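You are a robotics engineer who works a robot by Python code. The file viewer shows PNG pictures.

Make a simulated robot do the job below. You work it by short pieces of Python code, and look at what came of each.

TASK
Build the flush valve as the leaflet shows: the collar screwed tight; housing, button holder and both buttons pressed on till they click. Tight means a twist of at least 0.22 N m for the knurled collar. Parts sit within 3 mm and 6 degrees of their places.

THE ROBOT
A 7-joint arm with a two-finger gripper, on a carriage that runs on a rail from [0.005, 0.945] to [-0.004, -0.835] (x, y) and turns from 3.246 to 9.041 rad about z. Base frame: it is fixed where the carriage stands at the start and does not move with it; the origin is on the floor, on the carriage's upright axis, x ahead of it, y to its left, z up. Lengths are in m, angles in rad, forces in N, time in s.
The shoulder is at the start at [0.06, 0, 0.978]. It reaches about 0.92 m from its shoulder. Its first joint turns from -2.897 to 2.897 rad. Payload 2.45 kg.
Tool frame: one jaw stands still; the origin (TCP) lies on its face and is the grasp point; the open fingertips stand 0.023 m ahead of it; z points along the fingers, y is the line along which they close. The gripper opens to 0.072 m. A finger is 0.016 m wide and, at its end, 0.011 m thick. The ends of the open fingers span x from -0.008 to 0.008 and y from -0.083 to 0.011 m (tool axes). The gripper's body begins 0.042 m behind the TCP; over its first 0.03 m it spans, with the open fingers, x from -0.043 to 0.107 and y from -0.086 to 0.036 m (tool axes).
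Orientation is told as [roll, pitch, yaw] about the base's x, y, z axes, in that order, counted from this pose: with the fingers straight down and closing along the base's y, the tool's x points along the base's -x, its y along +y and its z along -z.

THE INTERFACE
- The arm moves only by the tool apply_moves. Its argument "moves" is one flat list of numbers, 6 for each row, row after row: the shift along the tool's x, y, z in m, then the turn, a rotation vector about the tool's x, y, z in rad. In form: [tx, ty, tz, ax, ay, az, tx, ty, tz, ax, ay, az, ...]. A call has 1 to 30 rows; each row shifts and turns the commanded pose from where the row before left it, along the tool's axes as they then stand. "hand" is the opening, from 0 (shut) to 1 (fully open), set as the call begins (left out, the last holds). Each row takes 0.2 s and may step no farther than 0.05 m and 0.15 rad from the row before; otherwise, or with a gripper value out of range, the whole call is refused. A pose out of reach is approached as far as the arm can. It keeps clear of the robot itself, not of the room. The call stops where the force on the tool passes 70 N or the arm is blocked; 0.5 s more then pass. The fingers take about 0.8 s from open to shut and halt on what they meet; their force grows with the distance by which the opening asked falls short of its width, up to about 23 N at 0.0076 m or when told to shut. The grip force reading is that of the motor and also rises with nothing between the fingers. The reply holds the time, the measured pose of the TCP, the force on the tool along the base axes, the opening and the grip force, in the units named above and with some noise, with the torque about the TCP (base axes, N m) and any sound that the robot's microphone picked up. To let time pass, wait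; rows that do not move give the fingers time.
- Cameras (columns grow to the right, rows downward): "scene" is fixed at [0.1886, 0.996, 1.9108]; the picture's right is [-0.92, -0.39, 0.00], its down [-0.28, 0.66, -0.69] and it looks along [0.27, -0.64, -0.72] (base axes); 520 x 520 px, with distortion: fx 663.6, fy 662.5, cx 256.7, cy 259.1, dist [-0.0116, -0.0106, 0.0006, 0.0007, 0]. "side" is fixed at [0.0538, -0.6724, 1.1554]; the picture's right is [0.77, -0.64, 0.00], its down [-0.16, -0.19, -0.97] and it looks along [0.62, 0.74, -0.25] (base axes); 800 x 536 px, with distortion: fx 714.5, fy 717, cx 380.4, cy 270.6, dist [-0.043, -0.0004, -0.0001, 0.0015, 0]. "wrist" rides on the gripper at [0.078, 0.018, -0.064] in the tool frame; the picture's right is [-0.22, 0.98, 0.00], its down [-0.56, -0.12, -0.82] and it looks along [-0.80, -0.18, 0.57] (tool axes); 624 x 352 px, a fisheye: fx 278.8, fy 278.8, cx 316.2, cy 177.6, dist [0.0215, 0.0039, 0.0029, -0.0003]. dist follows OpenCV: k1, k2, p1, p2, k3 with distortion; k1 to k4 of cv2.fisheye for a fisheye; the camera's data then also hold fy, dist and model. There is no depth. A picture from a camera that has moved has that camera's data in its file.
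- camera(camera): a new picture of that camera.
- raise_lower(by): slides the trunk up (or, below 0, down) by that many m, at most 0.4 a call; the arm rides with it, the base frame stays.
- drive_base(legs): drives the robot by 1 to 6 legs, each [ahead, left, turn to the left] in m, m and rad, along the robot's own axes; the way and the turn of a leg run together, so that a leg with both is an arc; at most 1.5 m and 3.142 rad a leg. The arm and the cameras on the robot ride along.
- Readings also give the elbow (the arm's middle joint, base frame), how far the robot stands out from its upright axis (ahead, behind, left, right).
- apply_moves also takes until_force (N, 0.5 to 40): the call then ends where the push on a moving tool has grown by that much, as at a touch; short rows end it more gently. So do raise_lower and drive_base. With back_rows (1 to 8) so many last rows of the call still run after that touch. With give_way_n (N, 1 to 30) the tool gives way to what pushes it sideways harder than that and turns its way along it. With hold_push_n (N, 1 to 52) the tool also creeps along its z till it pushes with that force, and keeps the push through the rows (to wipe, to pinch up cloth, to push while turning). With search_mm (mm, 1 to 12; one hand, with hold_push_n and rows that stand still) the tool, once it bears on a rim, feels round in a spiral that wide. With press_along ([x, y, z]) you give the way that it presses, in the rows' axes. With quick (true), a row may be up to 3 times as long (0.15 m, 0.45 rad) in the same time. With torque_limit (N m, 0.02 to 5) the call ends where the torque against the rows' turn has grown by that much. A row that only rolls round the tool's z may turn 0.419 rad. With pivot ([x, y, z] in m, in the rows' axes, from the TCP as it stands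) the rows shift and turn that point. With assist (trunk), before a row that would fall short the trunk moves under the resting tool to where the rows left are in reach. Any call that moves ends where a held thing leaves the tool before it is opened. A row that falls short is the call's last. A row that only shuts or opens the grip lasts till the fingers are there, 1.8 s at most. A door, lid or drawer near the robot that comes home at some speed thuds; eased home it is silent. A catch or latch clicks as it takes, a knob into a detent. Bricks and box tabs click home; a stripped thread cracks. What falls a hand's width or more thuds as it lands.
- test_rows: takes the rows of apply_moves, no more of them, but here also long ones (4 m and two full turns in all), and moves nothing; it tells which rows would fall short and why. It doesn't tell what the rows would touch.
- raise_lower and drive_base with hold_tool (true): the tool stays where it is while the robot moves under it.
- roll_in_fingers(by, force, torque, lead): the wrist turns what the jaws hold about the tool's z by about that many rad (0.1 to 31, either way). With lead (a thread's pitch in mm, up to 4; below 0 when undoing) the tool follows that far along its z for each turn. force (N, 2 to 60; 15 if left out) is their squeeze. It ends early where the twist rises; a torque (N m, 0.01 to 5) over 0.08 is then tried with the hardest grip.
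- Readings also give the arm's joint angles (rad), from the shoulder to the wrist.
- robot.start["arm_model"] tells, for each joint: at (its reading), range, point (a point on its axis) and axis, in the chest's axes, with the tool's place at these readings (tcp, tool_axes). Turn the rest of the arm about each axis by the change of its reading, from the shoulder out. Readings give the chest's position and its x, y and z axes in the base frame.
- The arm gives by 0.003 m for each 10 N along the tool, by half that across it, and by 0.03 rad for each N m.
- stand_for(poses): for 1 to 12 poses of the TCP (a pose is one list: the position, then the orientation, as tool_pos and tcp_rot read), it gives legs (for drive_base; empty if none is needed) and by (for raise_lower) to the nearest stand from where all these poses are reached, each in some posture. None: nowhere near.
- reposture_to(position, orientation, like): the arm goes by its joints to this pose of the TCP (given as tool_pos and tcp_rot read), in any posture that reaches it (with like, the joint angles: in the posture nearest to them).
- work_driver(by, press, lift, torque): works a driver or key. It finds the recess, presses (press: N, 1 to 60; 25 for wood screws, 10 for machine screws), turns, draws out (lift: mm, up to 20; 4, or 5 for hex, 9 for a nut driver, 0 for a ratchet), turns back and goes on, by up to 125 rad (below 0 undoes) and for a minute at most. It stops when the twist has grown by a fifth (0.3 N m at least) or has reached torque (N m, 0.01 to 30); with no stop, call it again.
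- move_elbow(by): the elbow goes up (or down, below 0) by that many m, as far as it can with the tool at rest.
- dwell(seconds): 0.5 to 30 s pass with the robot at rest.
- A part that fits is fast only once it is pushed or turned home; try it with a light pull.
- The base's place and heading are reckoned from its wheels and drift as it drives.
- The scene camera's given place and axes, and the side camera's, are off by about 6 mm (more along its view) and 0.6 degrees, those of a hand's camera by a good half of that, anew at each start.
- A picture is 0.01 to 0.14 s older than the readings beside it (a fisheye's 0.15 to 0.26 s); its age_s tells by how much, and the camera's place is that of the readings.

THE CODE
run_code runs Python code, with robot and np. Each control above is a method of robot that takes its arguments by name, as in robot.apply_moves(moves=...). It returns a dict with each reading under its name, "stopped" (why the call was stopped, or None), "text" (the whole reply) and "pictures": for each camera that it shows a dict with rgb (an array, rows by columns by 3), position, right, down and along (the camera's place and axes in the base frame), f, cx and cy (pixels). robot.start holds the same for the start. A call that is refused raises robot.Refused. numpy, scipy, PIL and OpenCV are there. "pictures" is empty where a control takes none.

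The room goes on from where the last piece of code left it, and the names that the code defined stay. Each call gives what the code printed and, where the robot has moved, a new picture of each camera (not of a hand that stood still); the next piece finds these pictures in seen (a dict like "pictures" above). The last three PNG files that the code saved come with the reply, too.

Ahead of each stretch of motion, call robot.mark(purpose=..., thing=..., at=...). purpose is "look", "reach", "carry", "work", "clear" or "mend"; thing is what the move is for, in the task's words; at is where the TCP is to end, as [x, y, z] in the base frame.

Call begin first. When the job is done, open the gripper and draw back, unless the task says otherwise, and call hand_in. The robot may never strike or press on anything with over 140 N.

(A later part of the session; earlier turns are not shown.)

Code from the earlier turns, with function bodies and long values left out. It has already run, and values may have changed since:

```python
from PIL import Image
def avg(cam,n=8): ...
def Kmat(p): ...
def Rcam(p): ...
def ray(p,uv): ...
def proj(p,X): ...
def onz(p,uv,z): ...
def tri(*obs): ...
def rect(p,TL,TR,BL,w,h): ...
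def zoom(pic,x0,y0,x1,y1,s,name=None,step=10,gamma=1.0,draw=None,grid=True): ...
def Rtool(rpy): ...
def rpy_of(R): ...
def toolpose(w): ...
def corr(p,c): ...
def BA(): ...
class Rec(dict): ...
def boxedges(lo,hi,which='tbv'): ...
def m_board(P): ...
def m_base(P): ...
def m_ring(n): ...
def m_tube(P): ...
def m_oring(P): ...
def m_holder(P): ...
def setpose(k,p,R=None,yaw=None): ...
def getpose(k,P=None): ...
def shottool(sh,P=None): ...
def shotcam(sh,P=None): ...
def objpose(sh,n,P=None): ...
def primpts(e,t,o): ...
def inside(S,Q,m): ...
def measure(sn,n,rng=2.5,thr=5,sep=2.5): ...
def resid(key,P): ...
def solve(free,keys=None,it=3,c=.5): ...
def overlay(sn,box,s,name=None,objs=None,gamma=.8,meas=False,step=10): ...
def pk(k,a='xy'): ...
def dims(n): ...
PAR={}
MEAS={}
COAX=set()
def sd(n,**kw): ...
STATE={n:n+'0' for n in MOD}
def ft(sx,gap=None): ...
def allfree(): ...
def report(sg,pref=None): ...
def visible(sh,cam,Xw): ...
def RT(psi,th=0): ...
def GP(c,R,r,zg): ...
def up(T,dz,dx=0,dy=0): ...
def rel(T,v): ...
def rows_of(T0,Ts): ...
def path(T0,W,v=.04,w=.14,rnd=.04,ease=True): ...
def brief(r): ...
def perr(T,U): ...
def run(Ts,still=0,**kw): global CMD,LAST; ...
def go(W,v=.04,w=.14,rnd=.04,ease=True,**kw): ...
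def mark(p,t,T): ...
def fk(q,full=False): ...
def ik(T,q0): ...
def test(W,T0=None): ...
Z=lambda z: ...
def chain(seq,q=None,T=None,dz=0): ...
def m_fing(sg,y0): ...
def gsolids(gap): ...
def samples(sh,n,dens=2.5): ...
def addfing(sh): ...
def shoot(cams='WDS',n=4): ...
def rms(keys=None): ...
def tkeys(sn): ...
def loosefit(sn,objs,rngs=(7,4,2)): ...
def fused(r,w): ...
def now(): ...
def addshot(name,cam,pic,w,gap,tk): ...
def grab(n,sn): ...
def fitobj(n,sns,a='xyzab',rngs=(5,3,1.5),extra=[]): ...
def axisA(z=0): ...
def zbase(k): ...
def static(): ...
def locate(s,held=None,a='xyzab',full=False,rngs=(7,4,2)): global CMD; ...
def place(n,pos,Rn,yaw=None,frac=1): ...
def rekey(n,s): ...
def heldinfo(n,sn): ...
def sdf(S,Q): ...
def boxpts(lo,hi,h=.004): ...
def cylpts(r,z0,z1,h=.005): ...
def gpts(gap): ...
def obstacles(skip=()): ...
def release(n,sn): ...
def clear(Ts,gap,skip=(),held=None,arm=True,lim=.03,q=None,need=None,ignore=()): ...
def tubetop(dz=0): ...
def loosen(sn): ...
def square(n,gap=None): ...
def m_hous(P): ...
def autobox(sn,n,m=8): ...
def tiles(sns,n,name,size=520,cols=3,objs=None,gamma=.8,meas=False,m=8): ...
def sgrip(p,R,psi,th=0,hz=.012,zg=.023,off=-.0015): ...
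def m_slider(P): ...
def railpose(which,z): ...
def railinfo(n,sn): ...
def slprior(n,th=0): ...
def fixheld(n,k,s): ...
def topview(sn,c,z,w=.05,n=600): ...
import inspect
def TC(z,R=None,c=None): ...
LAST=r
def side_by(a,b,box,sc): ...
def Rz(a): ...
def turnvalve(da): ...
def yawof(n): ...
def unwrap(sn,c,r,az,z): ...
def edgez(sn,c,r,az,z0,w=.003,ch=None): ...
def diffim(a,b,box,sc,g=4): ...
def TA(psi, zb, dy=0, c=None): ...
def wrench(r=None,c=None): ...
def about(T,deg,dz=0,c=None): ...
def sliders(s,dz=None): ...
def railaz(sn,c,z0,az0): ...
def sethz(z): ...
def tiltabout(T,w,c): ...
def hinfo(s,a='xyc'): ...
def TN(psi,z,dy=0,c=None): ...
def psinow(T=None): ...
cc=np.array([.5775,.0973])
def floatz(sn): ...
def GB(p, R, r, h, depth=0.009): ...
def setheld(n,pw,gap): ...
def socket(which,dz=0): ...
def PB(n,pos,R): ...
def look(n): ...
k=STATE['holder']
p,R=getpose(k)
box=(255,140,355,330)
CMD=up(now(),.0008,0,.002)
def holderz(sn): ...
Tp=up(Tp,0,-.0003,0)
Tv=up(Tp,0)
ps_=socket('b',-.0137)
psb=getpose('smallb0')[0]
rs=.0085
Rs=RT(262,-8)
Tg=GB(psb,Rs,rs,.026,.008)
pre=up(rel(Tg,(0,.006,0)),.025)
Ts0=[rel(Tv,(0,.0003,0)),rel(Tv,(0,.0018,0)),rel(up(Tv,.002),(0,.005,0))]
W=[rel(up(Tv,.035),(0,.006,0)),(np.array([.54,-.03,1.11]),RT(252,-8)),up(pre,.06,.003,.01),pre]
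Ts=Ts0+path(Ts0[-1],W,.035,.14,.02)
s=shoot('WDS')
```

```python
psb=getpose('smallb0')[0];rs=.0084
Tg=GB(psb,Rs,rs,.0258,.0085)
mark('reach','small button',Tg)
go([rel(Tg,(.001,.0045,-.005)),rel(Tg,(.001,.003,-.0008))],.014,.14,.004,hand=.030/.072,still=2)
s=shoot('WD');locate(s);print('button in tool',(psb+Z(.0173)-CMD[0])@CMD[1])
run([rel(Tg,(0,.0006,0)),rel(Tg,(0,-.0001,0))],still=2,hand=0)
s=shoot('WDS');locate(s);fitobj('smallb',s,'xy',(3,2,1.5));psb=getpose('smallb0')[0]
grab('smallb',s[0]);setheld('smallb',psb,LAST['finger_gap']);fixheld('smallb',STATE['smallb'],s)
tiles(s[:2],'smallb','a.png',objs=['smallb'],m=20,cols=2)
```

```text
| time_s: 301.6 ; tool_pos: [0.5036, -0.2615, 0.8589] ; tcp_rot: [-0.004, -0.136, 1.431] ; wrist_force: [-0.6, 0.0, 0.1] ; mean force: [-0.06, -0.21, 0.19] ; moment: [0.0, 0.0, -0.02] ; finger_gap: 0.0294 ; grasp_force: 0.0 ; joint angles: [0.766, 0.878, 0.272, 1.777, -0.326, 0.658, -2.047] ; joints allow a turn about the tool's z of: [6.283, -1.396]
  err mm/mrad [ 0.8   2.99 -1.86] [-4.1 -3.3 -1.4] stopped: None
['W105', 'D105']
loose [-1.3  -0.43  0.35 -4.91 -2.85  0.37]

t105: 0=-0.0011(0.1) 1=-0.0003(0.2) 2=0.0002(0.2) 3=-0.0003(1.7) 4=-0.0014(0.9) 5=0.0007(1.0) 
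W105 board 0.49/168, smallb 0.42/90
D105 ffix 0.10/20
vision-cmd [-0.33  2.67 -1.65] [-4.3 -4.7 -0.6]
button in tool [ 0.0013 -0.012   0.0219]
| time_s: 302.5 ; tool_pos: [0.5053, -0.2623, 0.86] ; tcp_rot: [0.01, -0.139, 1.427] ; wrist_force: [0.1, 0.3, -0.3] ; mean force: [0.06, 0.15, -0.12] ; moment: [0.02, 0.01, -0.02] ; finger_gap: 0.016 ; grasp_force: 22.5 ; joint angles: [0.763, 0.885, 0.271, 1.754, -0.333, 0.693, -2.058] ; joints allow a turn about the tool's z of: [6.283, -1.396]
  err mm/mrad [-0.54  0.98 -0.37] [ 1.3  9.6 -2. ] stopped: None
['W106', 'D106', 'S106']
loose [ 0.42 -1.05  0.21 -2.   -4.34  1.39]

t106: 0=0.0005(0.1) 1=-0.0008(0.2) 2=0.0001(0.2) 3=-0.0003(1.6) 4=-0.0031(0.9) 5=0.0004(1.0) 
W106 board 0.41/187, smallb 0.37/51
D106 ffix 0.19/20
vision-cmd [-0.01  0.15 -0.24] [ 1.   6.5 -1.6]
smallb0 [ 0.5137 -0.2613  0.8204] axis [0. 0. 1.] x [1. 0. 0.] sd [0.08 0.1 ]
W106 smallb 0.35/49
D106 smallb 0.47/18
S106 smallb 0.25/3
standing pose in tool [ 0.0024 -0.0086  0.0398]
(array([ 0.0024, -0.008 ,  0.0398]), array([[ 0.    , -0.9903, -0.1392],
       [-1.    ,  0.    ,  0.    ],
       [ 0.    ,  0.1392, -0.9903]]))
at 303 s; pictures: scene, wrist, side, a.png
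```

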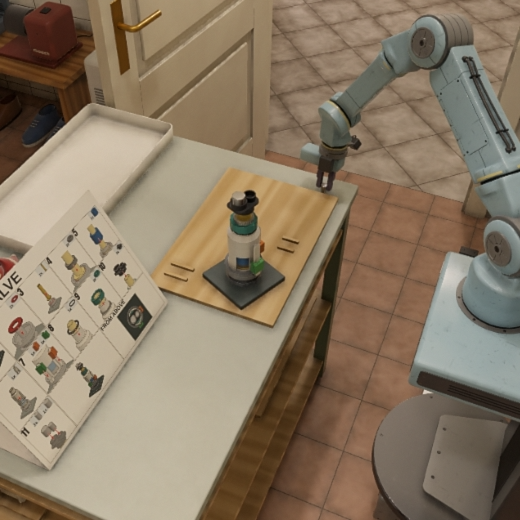

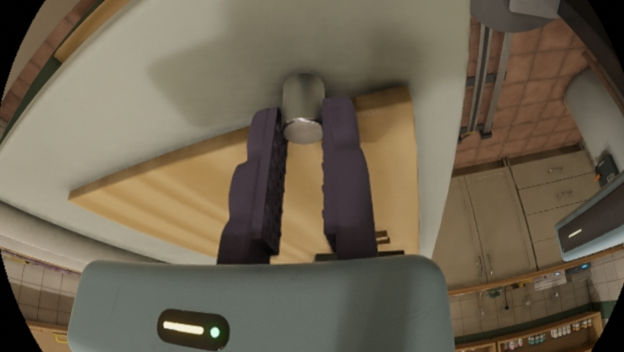

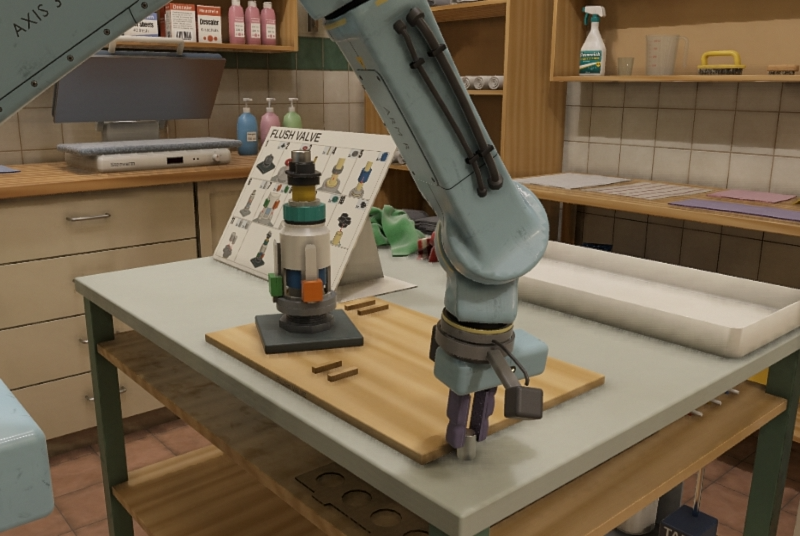

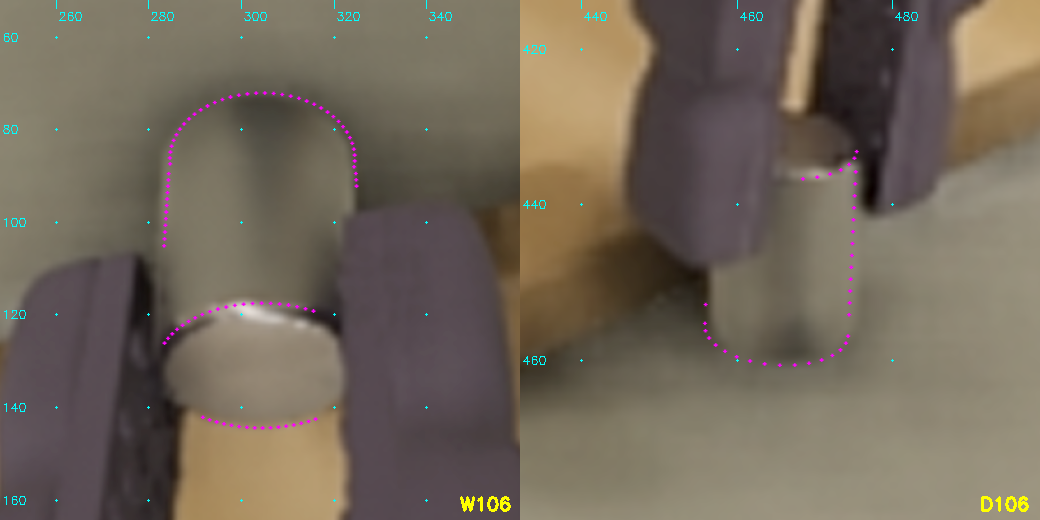

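```python
PAR[STATE['smallb']+':y']=-.0083
Th=PB('smallb',socket('s',.007),RT(245,-8))
Th0=up(Th,0,-.0005,-.0015)
W=[up(CMD,.035,0,-.001),(np.array([.53,-.08,1.07]),RT(252,-8)),(Th0[0]+[-.005,-.03,.022],RT(246,-8)),up(Th0,.015),Th0]
Ts=path(CMD,W,.035,.145,.02)
clear(Ts,.016,held='smallb',skip=('smallb',),need=.003,lim=.04)
mark('carry','small button',up(Th,-.02))
run(Ts,still=2)
s=look('smallb')
```

```text
q [ 0.13  0.43  0.35  1.69 -0.34  1.13 -1.24] ikerr 0.000 minq6 0.72 n 16 held-board 6.1@0; held-holder 6.9@15; held-bigb 8.9@15; held-table 13.9@0; ffix-bigb 17.1@15; fmov-bigb 17.1@15; ffix-board 21.4@0; fmov-board 22.1@0; ffix-holder 22.7@15; fmov-holder 22.9@15; held-tube 23.4@15; fmov-table 29.7@0; ffix-table 29.9@0
| time_s: 306.2 ; tool_pos: [0.5604, 0.0828, 1.114] ; tcp_rot: [0.002, -0.137, 1.142] ; wrist_force: [0.2, -0.1, 0.3] ; mean force: [0.11, 0.1, -0.2] ; moment: [0.01, -0.05, 0.0] ; finger_gap: 0.016 ; grasp_force: 22.9 ; joint angles: [0.134, 0.426, 0.351, 1.695, -0.346, 1.133, -1.248] ; joints allow a turn about the tool's z of: [6.283, -2.269]
  err mm/mrad [-1.3  -0.05 -0.83] [-2.4  2.1  8. ] stopped: None
['W107', 'D107', 'S107']
loose [ 0.08  1.18 -0.03 -3.05  2.39  6.34]

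t107: 0=-0.0002(0.1) 1=0.0006(0.2) 2=0.0001(0.2) 3=0.0009(1.1) 4=0.0013(0.8) 5=0.0013(1.6) 
W107 board 0.15/43, tube 0.76/3, hous 0.31/41, oring 0.84/2, holder 1.30/71, collar 0.71/56, bigb 0.31/10
D107 ffix 0.19/18
vision-cmd [-1.47  0.51 -0.78] [-1.5  3.4  9.3]
holderP94 [0.5767 0.0963 1.0397] axis [0.0126 0.0066 0.9999] x [-0.4273 -0.904   0.0114] sd [0.1  0.16 0.18 7.09]
W107 holder 0.28/75
D107 holder 0.09/27
S107 holder 0.32/11
loose [-0.14  0.73 -0.1   0.32  1.36  2.83]

t107: 0=-0.0002(0.1) 1=0.0005(0.1) 2=0.0000(0.1) 3=0.0013(1.1) 4=0.0011(0.8) 5=0.0012(1.6) 
W107 board 0.13/43, tube 1.31/1, hous 0.25/39, oring 0.81/2, holder 0.27/80, collar 0.66/57, bigb 0.33/10
D107 ffix 0.17/18, holder 0.09/27
S107 holder 0.32/11
vision-cmd [-0.06 -0.1  -0.01] [ 0.4 -0.2 -0.1]
held vs axis [  -8.18  -14.55 1074.52] [0.0032 0.0011 1.    ] yaw -24.469323928384092
holder yaw 244.69981093880847 socket [  -7.1752  -15.065  1068.5151]
at 306 s; pictures: scene, wrist, side, a.png
```

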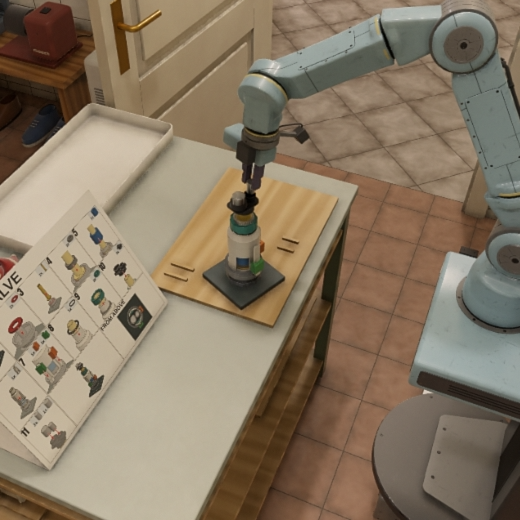

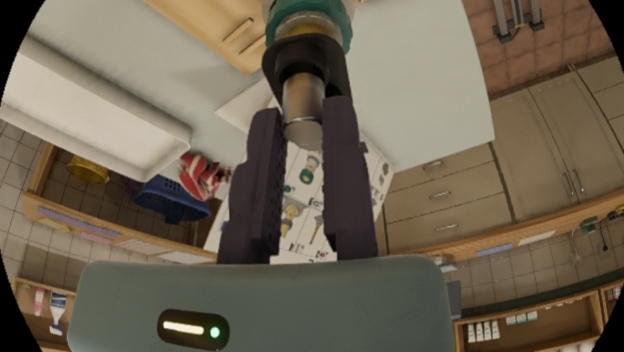

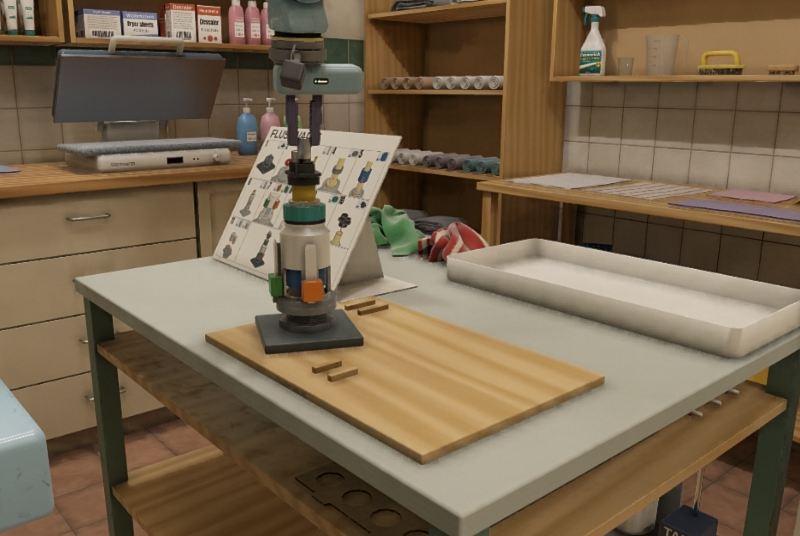

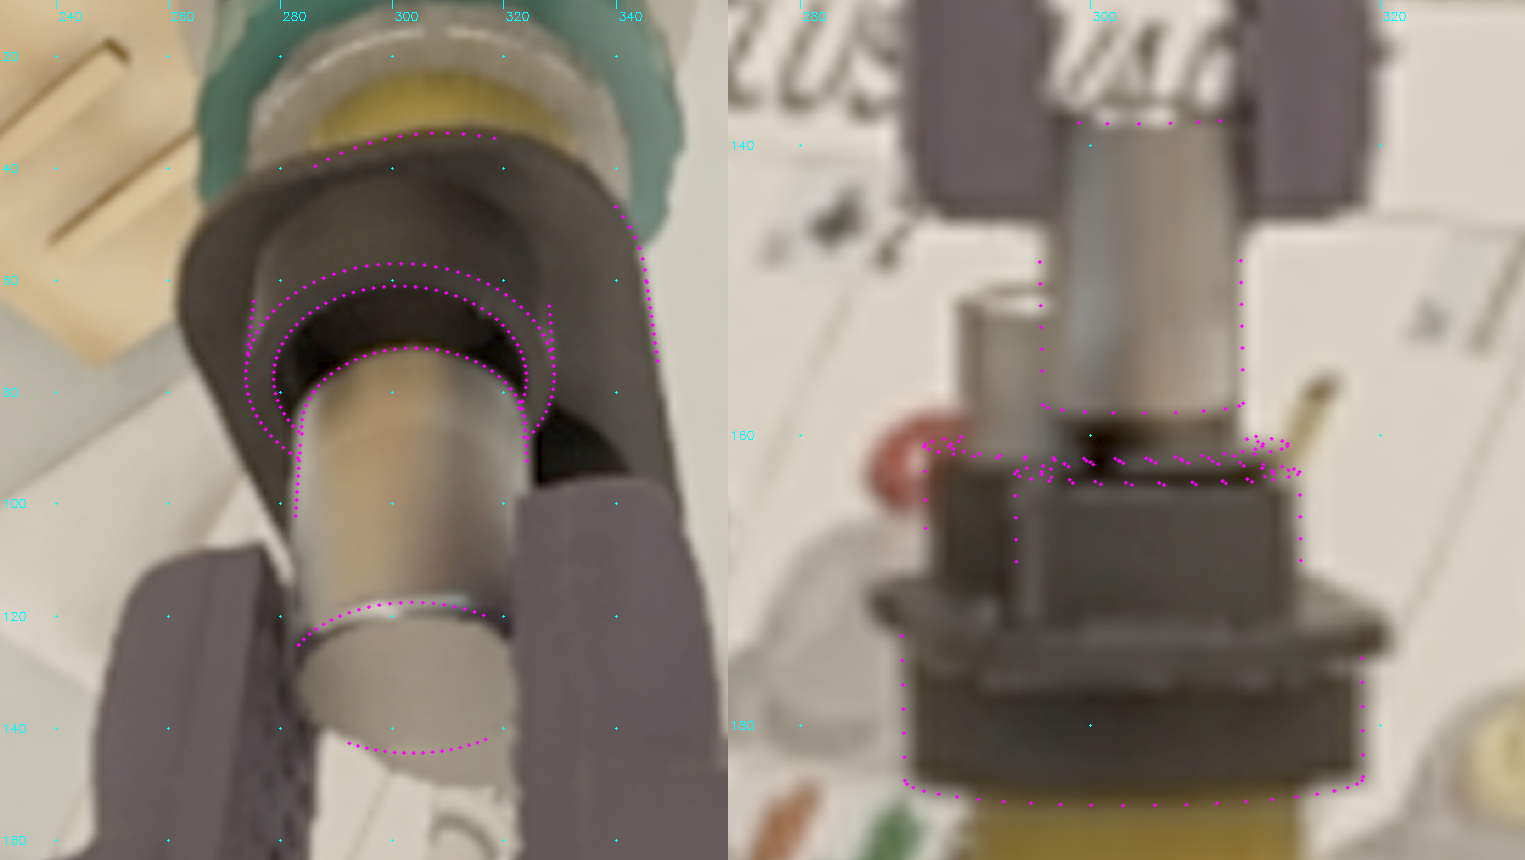

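```python
Th=PB('smallb',socket('s',0)+[-.0003,.0002,0],RT(245,-8))
run([up(Th,.004),up(Th,.002),up(Th,.001)],still=2)
s=look('smallb')
```

```text
| time_s: 307.3 ; tool_pos: [0.561, 0.0817, 1.1085] ; tcp_rot: [-0.003, -0.143, 1.127] ; wrist_force: [0.2, 0.2, -0.6] ; mean force: [-0.2, -0.12, 0.05] ; moment: [0.0, -0.02, -0.01] ; finger_gap: 0.016 ; grasp_force: 22.4 ; joint angles: [0.133, 0.429, 0.347, 1.707, -0.335, 1.105, -1.227] ; joints allow a turn about the tool's z of: [6.283, -2.269]
  err mm/mrad [ 0.29 -0.66 -0.47] [ 0.6 -4.  -8.1] stopped: None
['W108', 'D108', 'S108']
loose [-0.08  0.25  0.07  0.81  1.53  2.44]

t108: 0=-0.0001(0.1) 1=0.0002(0.1) 2=0.0000(0.1) 3=0.0012(1.1) 4=0.0013(0.8) 5=0.0011(1.6) 
W108 board 0.25/45, tube 0.67/3, hous 0.24/47, oring 0.17/2, holder 0.24/79, collar 0.69/72, bigb 0.35/15
D108 ffix 0.14/18
vision-cmd [ 0.21 -0.42 -0.45] [ 1.8 -2.7 -6.9]
holderP94 [0.5766 0.0962 1.0396] axis [0.0126 0.0066 0.9999] x [-0.4297 -0.9029  0.0114] sd [0.1  0.15 0.18 7.13]
W108 holder 0.23/75
D108 holder 0.13/27
S108 holder 0.26/11
loose [-0.1   0.19  0.02  1.41  1.38  1.78]

t108: 0=-0.0001(0.1) 1=0.0002(0.1) 2=0.0000(0.1) 3=0.0014(1.1) 4=0.0012(0.8) 5=0.0010(1.6) 
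W108 board 0.26/45, tube 0.70/3, hous 0.23/47, oring 0.17/2, holder 0.25/80, collar 0.74/73, bigb 0.31/15
D108 ffix 0.13/18, holder 0.13/27
S108 holder 0.26/11
vision-cmd [-0.01 -0.05 -0.02] [ 0.2 -0.1 -0.1]
held vs axis [  -7.17  -15.31 1069.07] [-0.0028 -0.0021  1.    ] yaw -25.404634687779208
holder yaw 244.54714704192915 socket [  -7.2191  -15.1313 1068.4622]
at 307 s; pictures: scene, wrist, side, a.png
```

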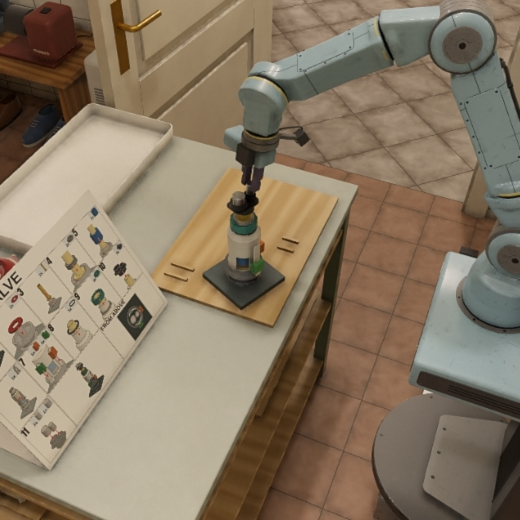

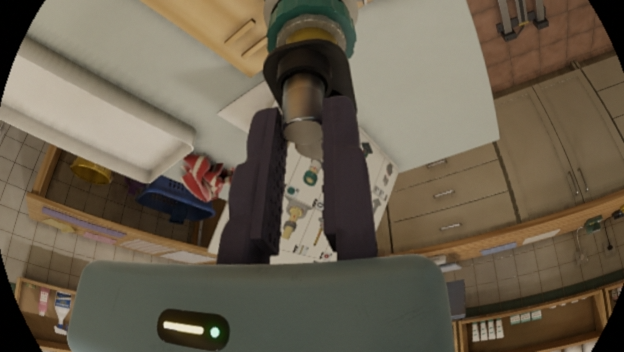

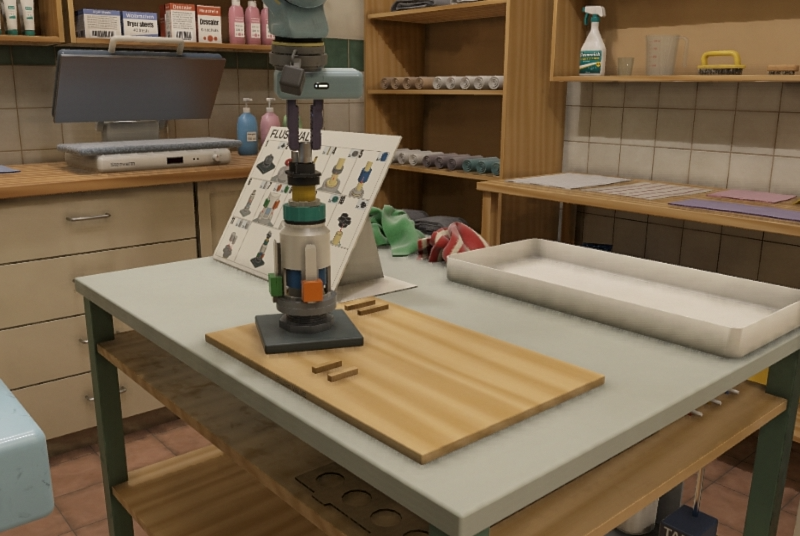

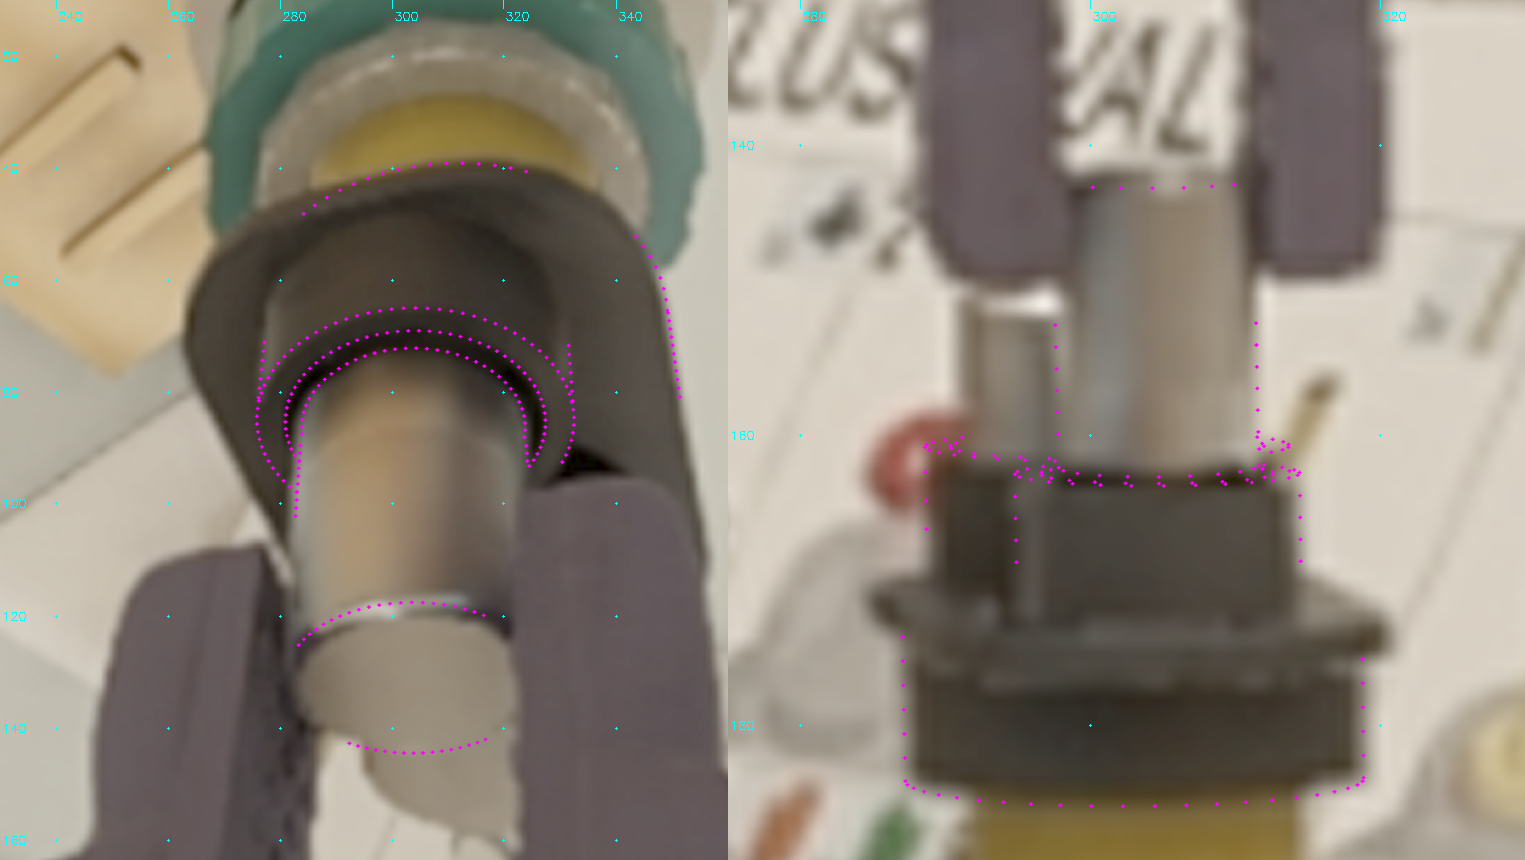

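```python
Tp=CMD
mark('work','small button',up(Tp,-.0145))
run([up(Tp,-d,.0002*min(1,d/.003),.0006*min(1,d/.003)) for d in (.001,.0025,.004,.0055,.007,.0085)],still=2,until_force=4.5);wrench()
s=look('smallb')
```

```text
| time_s: 309.1 ; tool_pos: [0.5608, 0.084, 1.1026] ; tcp_rot: [-0.003, -0.143, 1.127] ; wrist_force: [1.7, -0.6, -0.7] ; mean force: [0.02, -0.06, 0.26] ; moment: [-0.02, -0.02, 0.02] ; finger_gap: 0.016 ; grasp_force: 22.9 ; joint angles: [0.129, 0.436, 0.347, 1.721, -0.332, 1.08, -1.215] ; joints allow a turn about the tool's z of: [6.283, -2.269]
  err mm/mrad [-0.51  1.24  1.82] [-1.2 -1.8 -0.4] stopped: None
F [ 0.02 -0.06  0.26] M axis [-0.023 -0.016  0.021]
['W109', 'D109', 'S109']
loose [ 0.24 -0.73 -0.65  8.39  3.23  9.54]

t109: 0=-0.0000(0.1) 1=-0.0004(0.1) 2=-0.0005(0.2) 3=0.0029(1.3) 4=0.0023(0.9) 5=0.0007(1.8) 
W109 board 0.26/41, tube 0.10/3, hous 0.18/52, oring 0.49/6, holder 0.58/76, collar 0.90/74, bigb 0.60/16
D109 ffix 0.34/18
vision-cmd [-0.53  0.89  1.35] [1.7 0.6 0.4]
holderP94 [0.5763 0.0963 1.0396] axis [0.0126 0.0066 0.9999] x [-0.4301 -0.9027  0.0114] sd [0.1  0.15 0.18 7.08]
W109 holder 0.34/73
D109 holder 0.17/26
S109 holder 0.30/12
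loose [-0.08 -0.52 -0.61  6.6   1.8   5.04]

t109: 0=-0.0002(0.1) 1=-0.0003(0.1) 2=-0.0005(0.2) 3=0.0025(1.3) 4=0.0018(0.8) 5=0.0007(1.8) 
W109 board 0.19/41, tube 0.08/2, hous 0.18/51, oring 0.44/6, holder 0.41/74, collar 0.88/76, bigb 0.59/18
D109 ffix 0.26/18, holder 0.17/26
S109 holder 0.30/12
vision-cmd [-0.15  0.05  0.01] [-0.4 -0.6 -0. ]
held vs axis [  -7.65  -13.72 1061.94] [-0.0028 -0.0033  1.    ] yaw -25.38656696287006
holder yaw 244.5269180928465 socket [  -7.5536  -15.011  1068.4896]
at 309 s; pictures: scene, wrist, side, a.png
```

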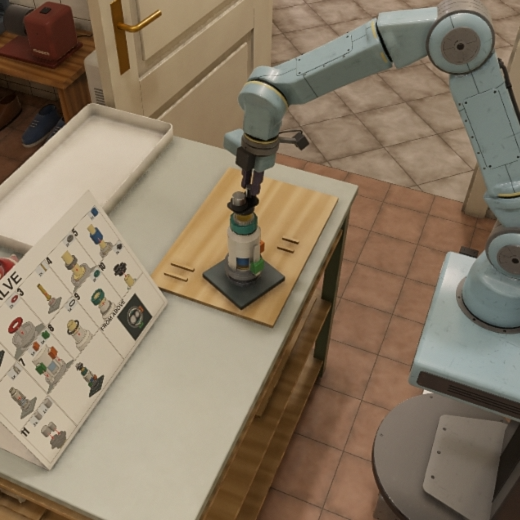

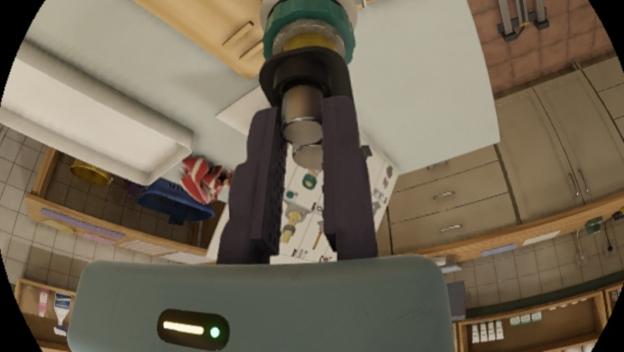

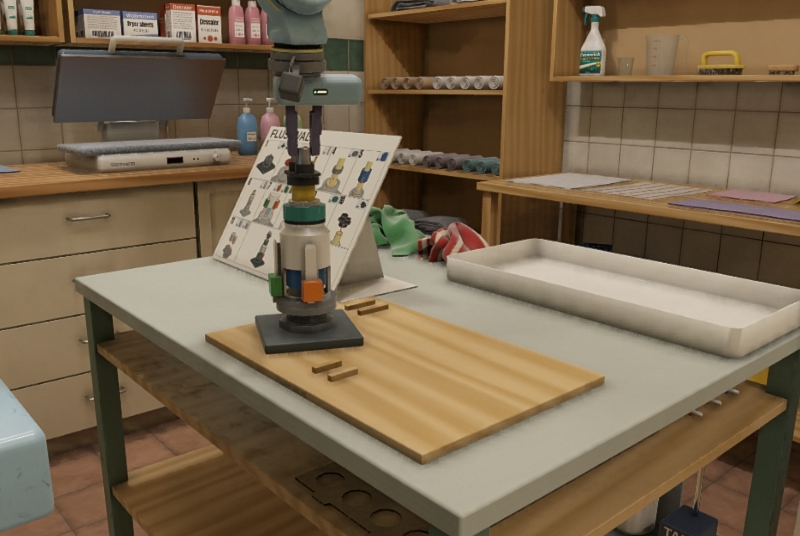

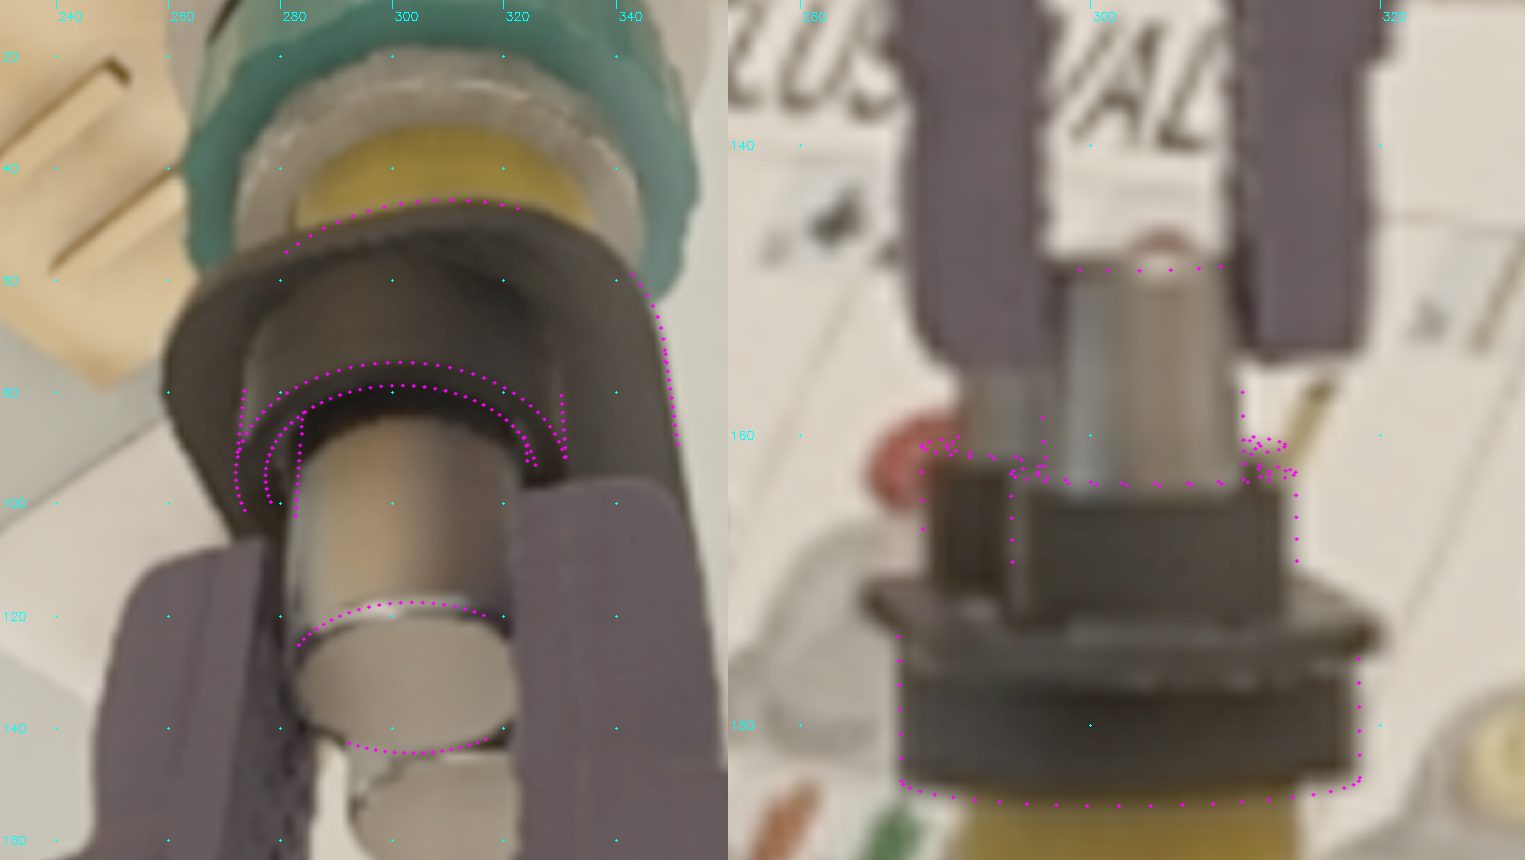

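```python
Tp=up(CMD,0,.0005,-.0002)
run([up(Tp,-d) for d in np.arange(.001,.0155,.0015)],until_force=10);wrench()
s=look('smallb');hinfo(s);print('float',floatz(s[1]),'holder',holderz(s[1]))
Image.fromarray(np.hstack([side_by('D109',s[1],(260,135,345,325),5),diffim('D109',s[1],(260,135,345,325),5)])).save('b.png')
```

```text
| time_s: 311.5 ; tool_pos: [0.5621, 0.0833, 1.095] ; tcp_rot: [-0.003, -0.143, 1.127] ; wrist_force: [-0.1, -0.4, 1.1] ; moment: [0.04, -0.04, -0.02] ; finger_gap: 0.016 ; grasp_force: 23.1 ; joint angles: [0.129, 0.445, 0.346, 1.726, -0.328, 1.063, -1.211] ; joints allow a turn about the tool's z of: [6.283, -2.269] ; heard: snap ; stopped in row 9: the force on the tool changed by as much as was asked; the commanded pose now lies on the row's line, as far along as the tool got
  err mm/mrad [ 1.02 -0.21  8.26] [-2.4 -1.7 -0.4] stopped: stopped in row 9: the force on the tool changed by as much as was asked; the commanded pose now lies on the row's line, as far along as the tool got
F [-0.1 -0.4  1.1] M axis [ 0.025 -0.023 -0.015]
['W110', 'D110', 'S110']
loose [ -0.49   0.45  -0.1   -2.58  -0.79 -10.09]

t110: 0=-0.0003(0.1) 1=0.0002(0.1) 2=0.0001(0.1) 3=-0.0019(0.9) 4=0.0002(0.8) 5=-0.0007(1.7) 
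W110 board 0.07/47, tube 0.85/3, hous 0.57/54, oring 0.25/9, holder 0.49/58, collar 0.82/83, bigb 0.48/28
D110 ffix 0.18/18
vision-cmd [-0.32  0.18  0.12] [-1.9  0.2 -0.7]
holderP94 [0.5765 0.0962 1.0396] axis [0.0126 0.0066 0.9999] x [-0.4332 -0.9012  0.0115] sd [0.11 0.15 0.17 7.24]
W110 holder 0.26/57
D110 holder 0.10/27
S110 holder 0.28/12
loose [-0.22  0.31 -0.19 -2.34  0.07 -3.33]

t110: 0=-0.0002(0.1) 1=0.0002(0.1) 2=-0.0000(0.1) 3=-0.0019(0.9) 4=0.0003(0.8) 5=-0.0003(1.6) 
W110 board 0.07/46, tube 0.99/3, hous 0.51/54, oring 0.16/8, holder 0.43/59, collar 0.80/81, bigb 0.34/27
D110 ffix 0.17/18, holder 0.10/27
S110 holder 0.28/12
vision-cmd [ 0.12 -0.01 -0.16] [-0.1  0.1  0.4]
held vs axis [  -6.28  -14.14 1055.67] [-0.0041  0.001   1.    ] yaw -25.427604228252473
holder yaw 244.3244895893045 socket [  -7.3857  -15.1578 1068.425 ]
base0 [0.5774 0.0972 0.8332] axis [0. 0. 1.] x [ 0.9059 -0.4236  0.    ] sd [0.13 0.16 3.45]
D110 base 0.27/133
S110 base 0.11/120
housP [0.5775 0.0968 0.8819] axis [0. 0. 1.] x [-0.9055  0.4243  0.    ] sd [0.17 0.27 7.06]
D110 hous 0.21/77
S110 hous 0.19/42
hous yaw -25.1 base -25.06 window top 931.71 (home 931.8)
float 903.75 holder 1039.53
at 311 s; pictures: scene, wrist, side, a.png, b.png
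```

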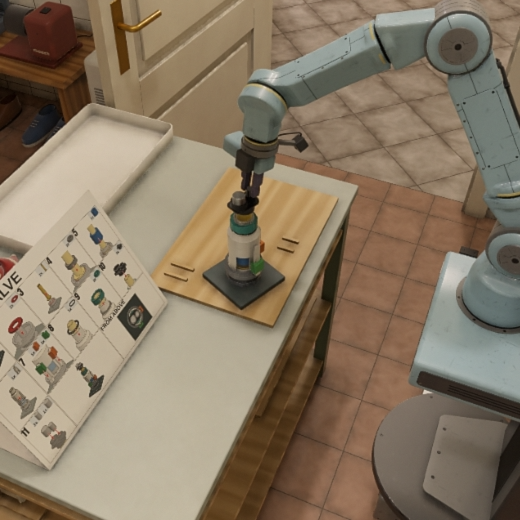

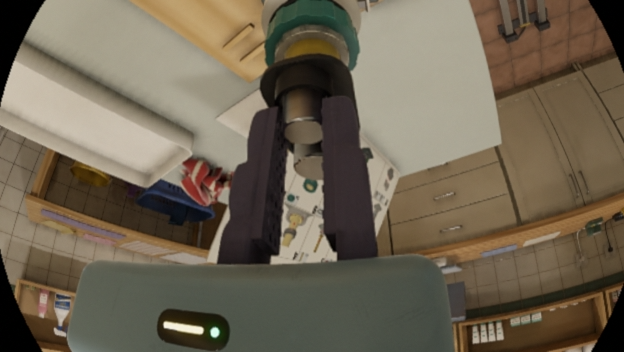

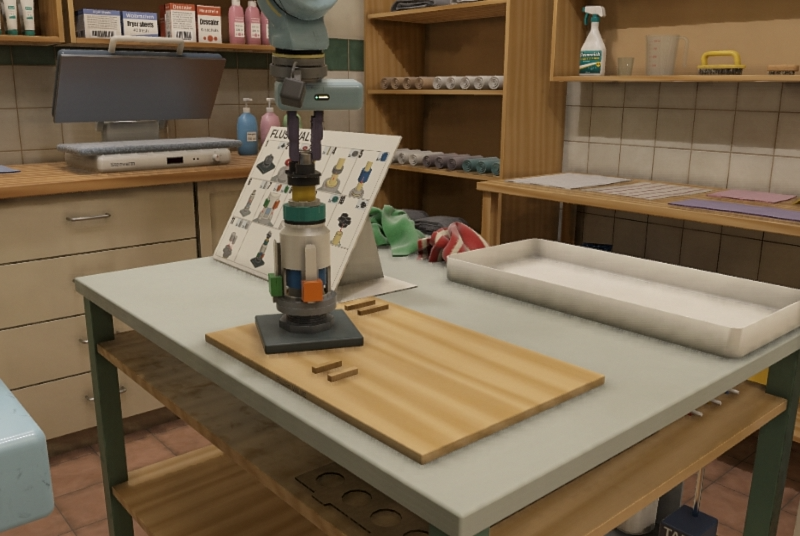

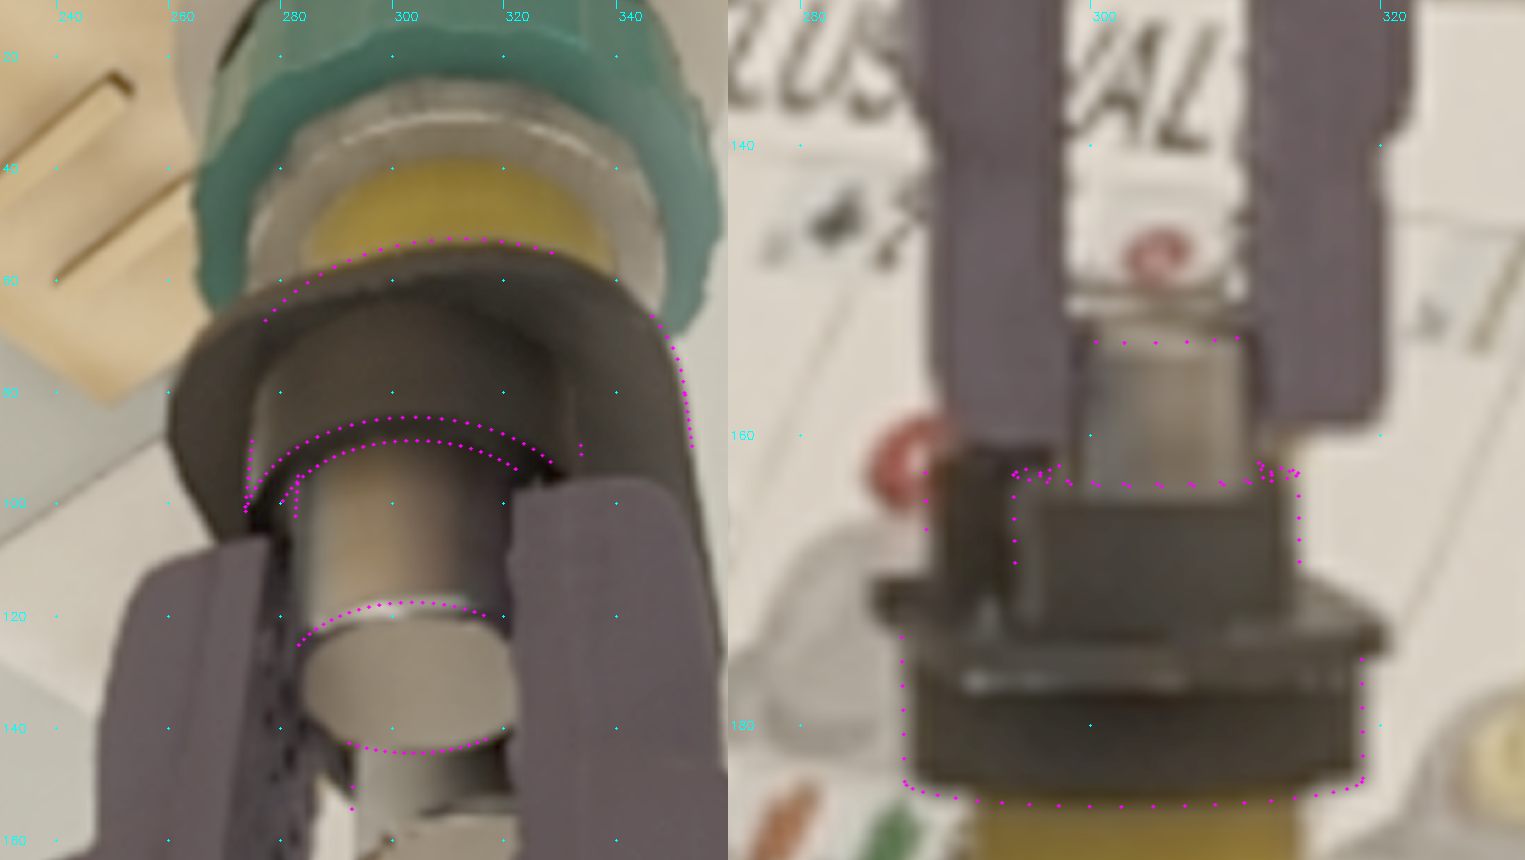

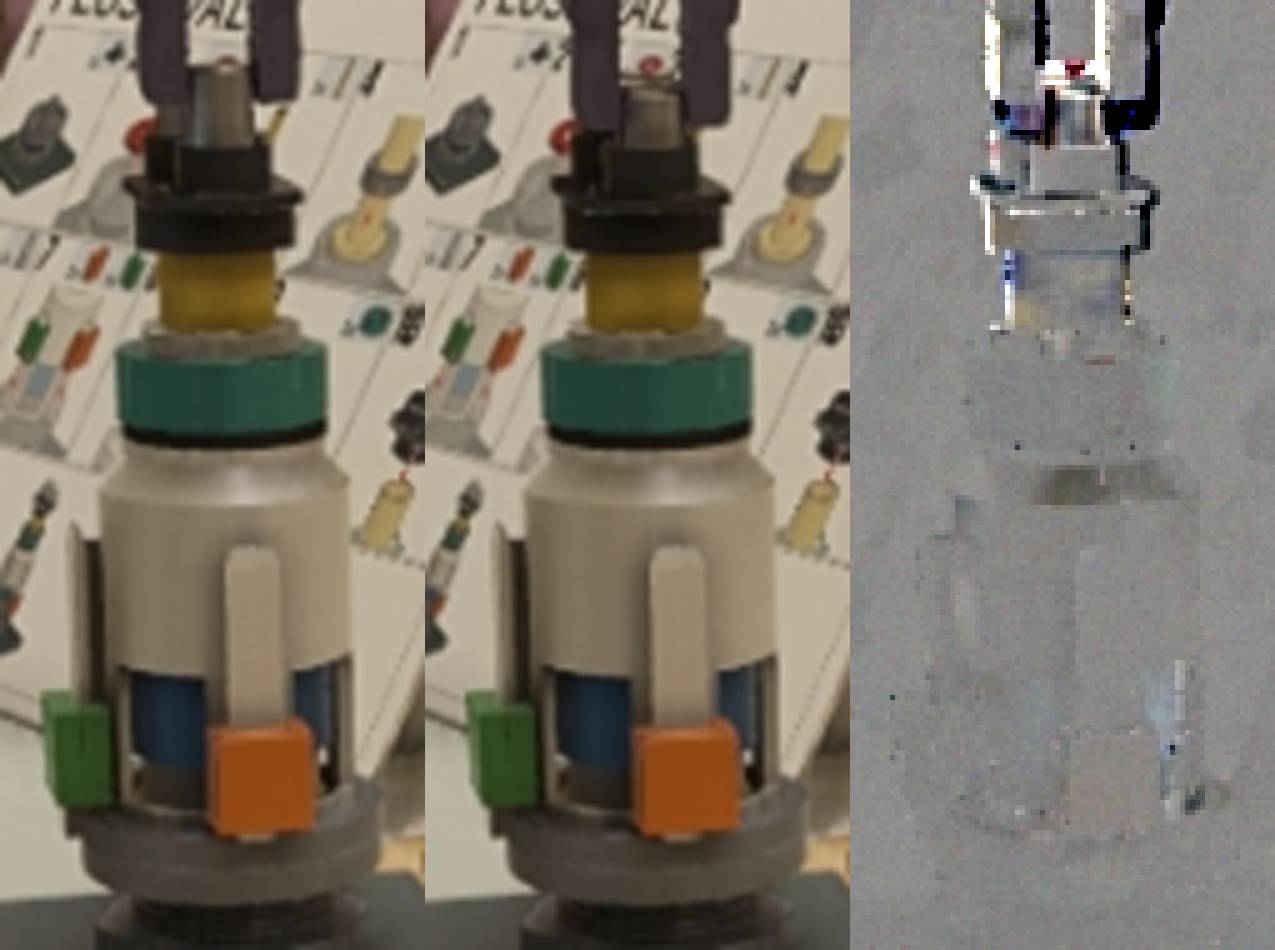

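```python
Tp=CMD
mark('work','small button',up(Tp,.003))
run([up(Tp,.0015),up(Tp,.003)],still=2);wrench()
s=shoot('WDS');print('float',floatz(s[1]),'holder',holderz(s[1]))
Image.fromarray(side_by('W110',s[0],(230,0,370,185),5)).save('b.png')
assert 'heard' not in LAST['text'] and floatz(s[1])>904.6
mark('work','small button',Tp)
run([up(Tp,.001),up(Tp,-.0008)],still=2);wrench()
s=look('smallb');hinfo(s);print('float',floatz(s[1]),'holder',holderz(s[1]))
```

```text
| time_s: 312.4 ; tool_pos: [0.5639, 0.0834, 1.0964] ; tcp_rot: [-0.002, -0.143, 1.127] ; wrist_force: [-0.2, 0.3, -2.4] ; mean force: [0.31, 0.43, -2.35] ; moment: [0.0, 0.0, 0.03] ; finger_gap: 0.016 ; grasp_force: 22.7 ; joint angles: [0.129, 0.445, 0.346, 1.721, -0.33, 1.072, -1.215] ; joints allow a turn about the tool's z of: [6.283, -2.269]
  err mm/mrad [ 1.08  0.02 -1.67] [2.1 1.4 0.7] stopped: None
F [ 0.31  0.43 -2.35] M axis [ 0.033 -0.032  0.028]
['W111', 'D111', 'S111']
float 905.75 holder 1041.25
| time_s: 313.3 ; tool_pos: [0.5621, 0.0831, 1.095] ; tcp_rot: [-0.005, -0.142, 1.129] ; wrist_force: [0.9, 0.3, 0.7] ; mean force: [0.71, 0.49, 0.95] ; moment: [0.04, -0.04, 0.0] ; finger_gap: 0.016 ; grasp_force: 22.9 ; joint angles: [0.131, 0.443, 0.346, 1.728, -0.326, 1.059, -1.211] ; joints allow a turn about the tool's z of: [6.283, -2.269]
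  err mm/mrad [ 0.13 -0.52  0.89] [ 1.3 -2.   1. ] stopped: None
F [0.71 0.49 0.95] M axis [ 0.027 -0.025  0.003]
['W112', 'D112', 'S112']
loose [-0.28  0.63 -0.23 -2.56  0.22 -4.09]

t112: 0=-0.0003(0.1) 1=0.0004(0.1) 2=-0.0000(0.1) 3=-0.0018(0.9) 4=0.0006(0.8) 5=-0.0001(1.7) 
W112 board 0.07/46, tube 0.75/4, hous 0.57/53, oring 0.25/8, holder 0.42/62, collar 0.84/83, bigb 0.36/28
D112 ffix 0.18/18
vision-cmd [-0.12 -0.09  0.85] [-0.5 -1.4  0.9]
holderP94 [0.5765 0.096  1.0395] axis [0.0126 0.0066 0.9999] x [-0.432  -0.9018  0.0114] sd [0.11 0.14 0.16 6.64]
W112 holder 0.30/60
D112 holder 0.12/27
S112 holder 0.28/13
loose [-0.19  0.48 -0.25 -1.85  0.52 -0.46]

t112: 0=-0.0002(0.1) 1=0.0004(0.1) 2=-0.0001(0.1) 3=-0.0014(0.9) 4=0.0006(0.8) 5=0.0004(1.7) 
W112 board 0.04/45, tube 0.75/4, hous 0.47/53, oring 0.24/8, holder 0.35/62, collar 0.84/84, bigb 0.24/27
D112 ffix 0.15/18, holder 0.12/27
S112 holder 0.28/13
vision-cmd [ 0.02 -0.09 -0.04] [ 0.4 -0.   0.5]
held vs axis [  -6.27  -14.26 1055.7 ] [-0.0056  0.0011  1.    ] yaw -25.34642721882687
holder yaw 244.40122620712987 socket [  -7.3011  -15.2705 1068.3916]
base0 [0.5773 0.0972 0.8332] axis [0. 0. 1.] x [ 0.9058 -0.4237  0.    ] sd [0.13 0.15 3.46]
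D112 base 0.28/133
S112 base 0.10/121
housP [0.5775 0.0967 0.8819] axis [0. 0. 1.] x [-0.9043  0.4269  0.    ] sd [0.18 0.28 7.02]
D112 hous 0.17/76
S112 hous 0.20/43
hous yaw -25.27 base -25.07 window top 931.67 (home 931.8)
float 903.74 holder 1039.55
at 313 s; pictures: scene, wrist, side, b.png, a.png
```

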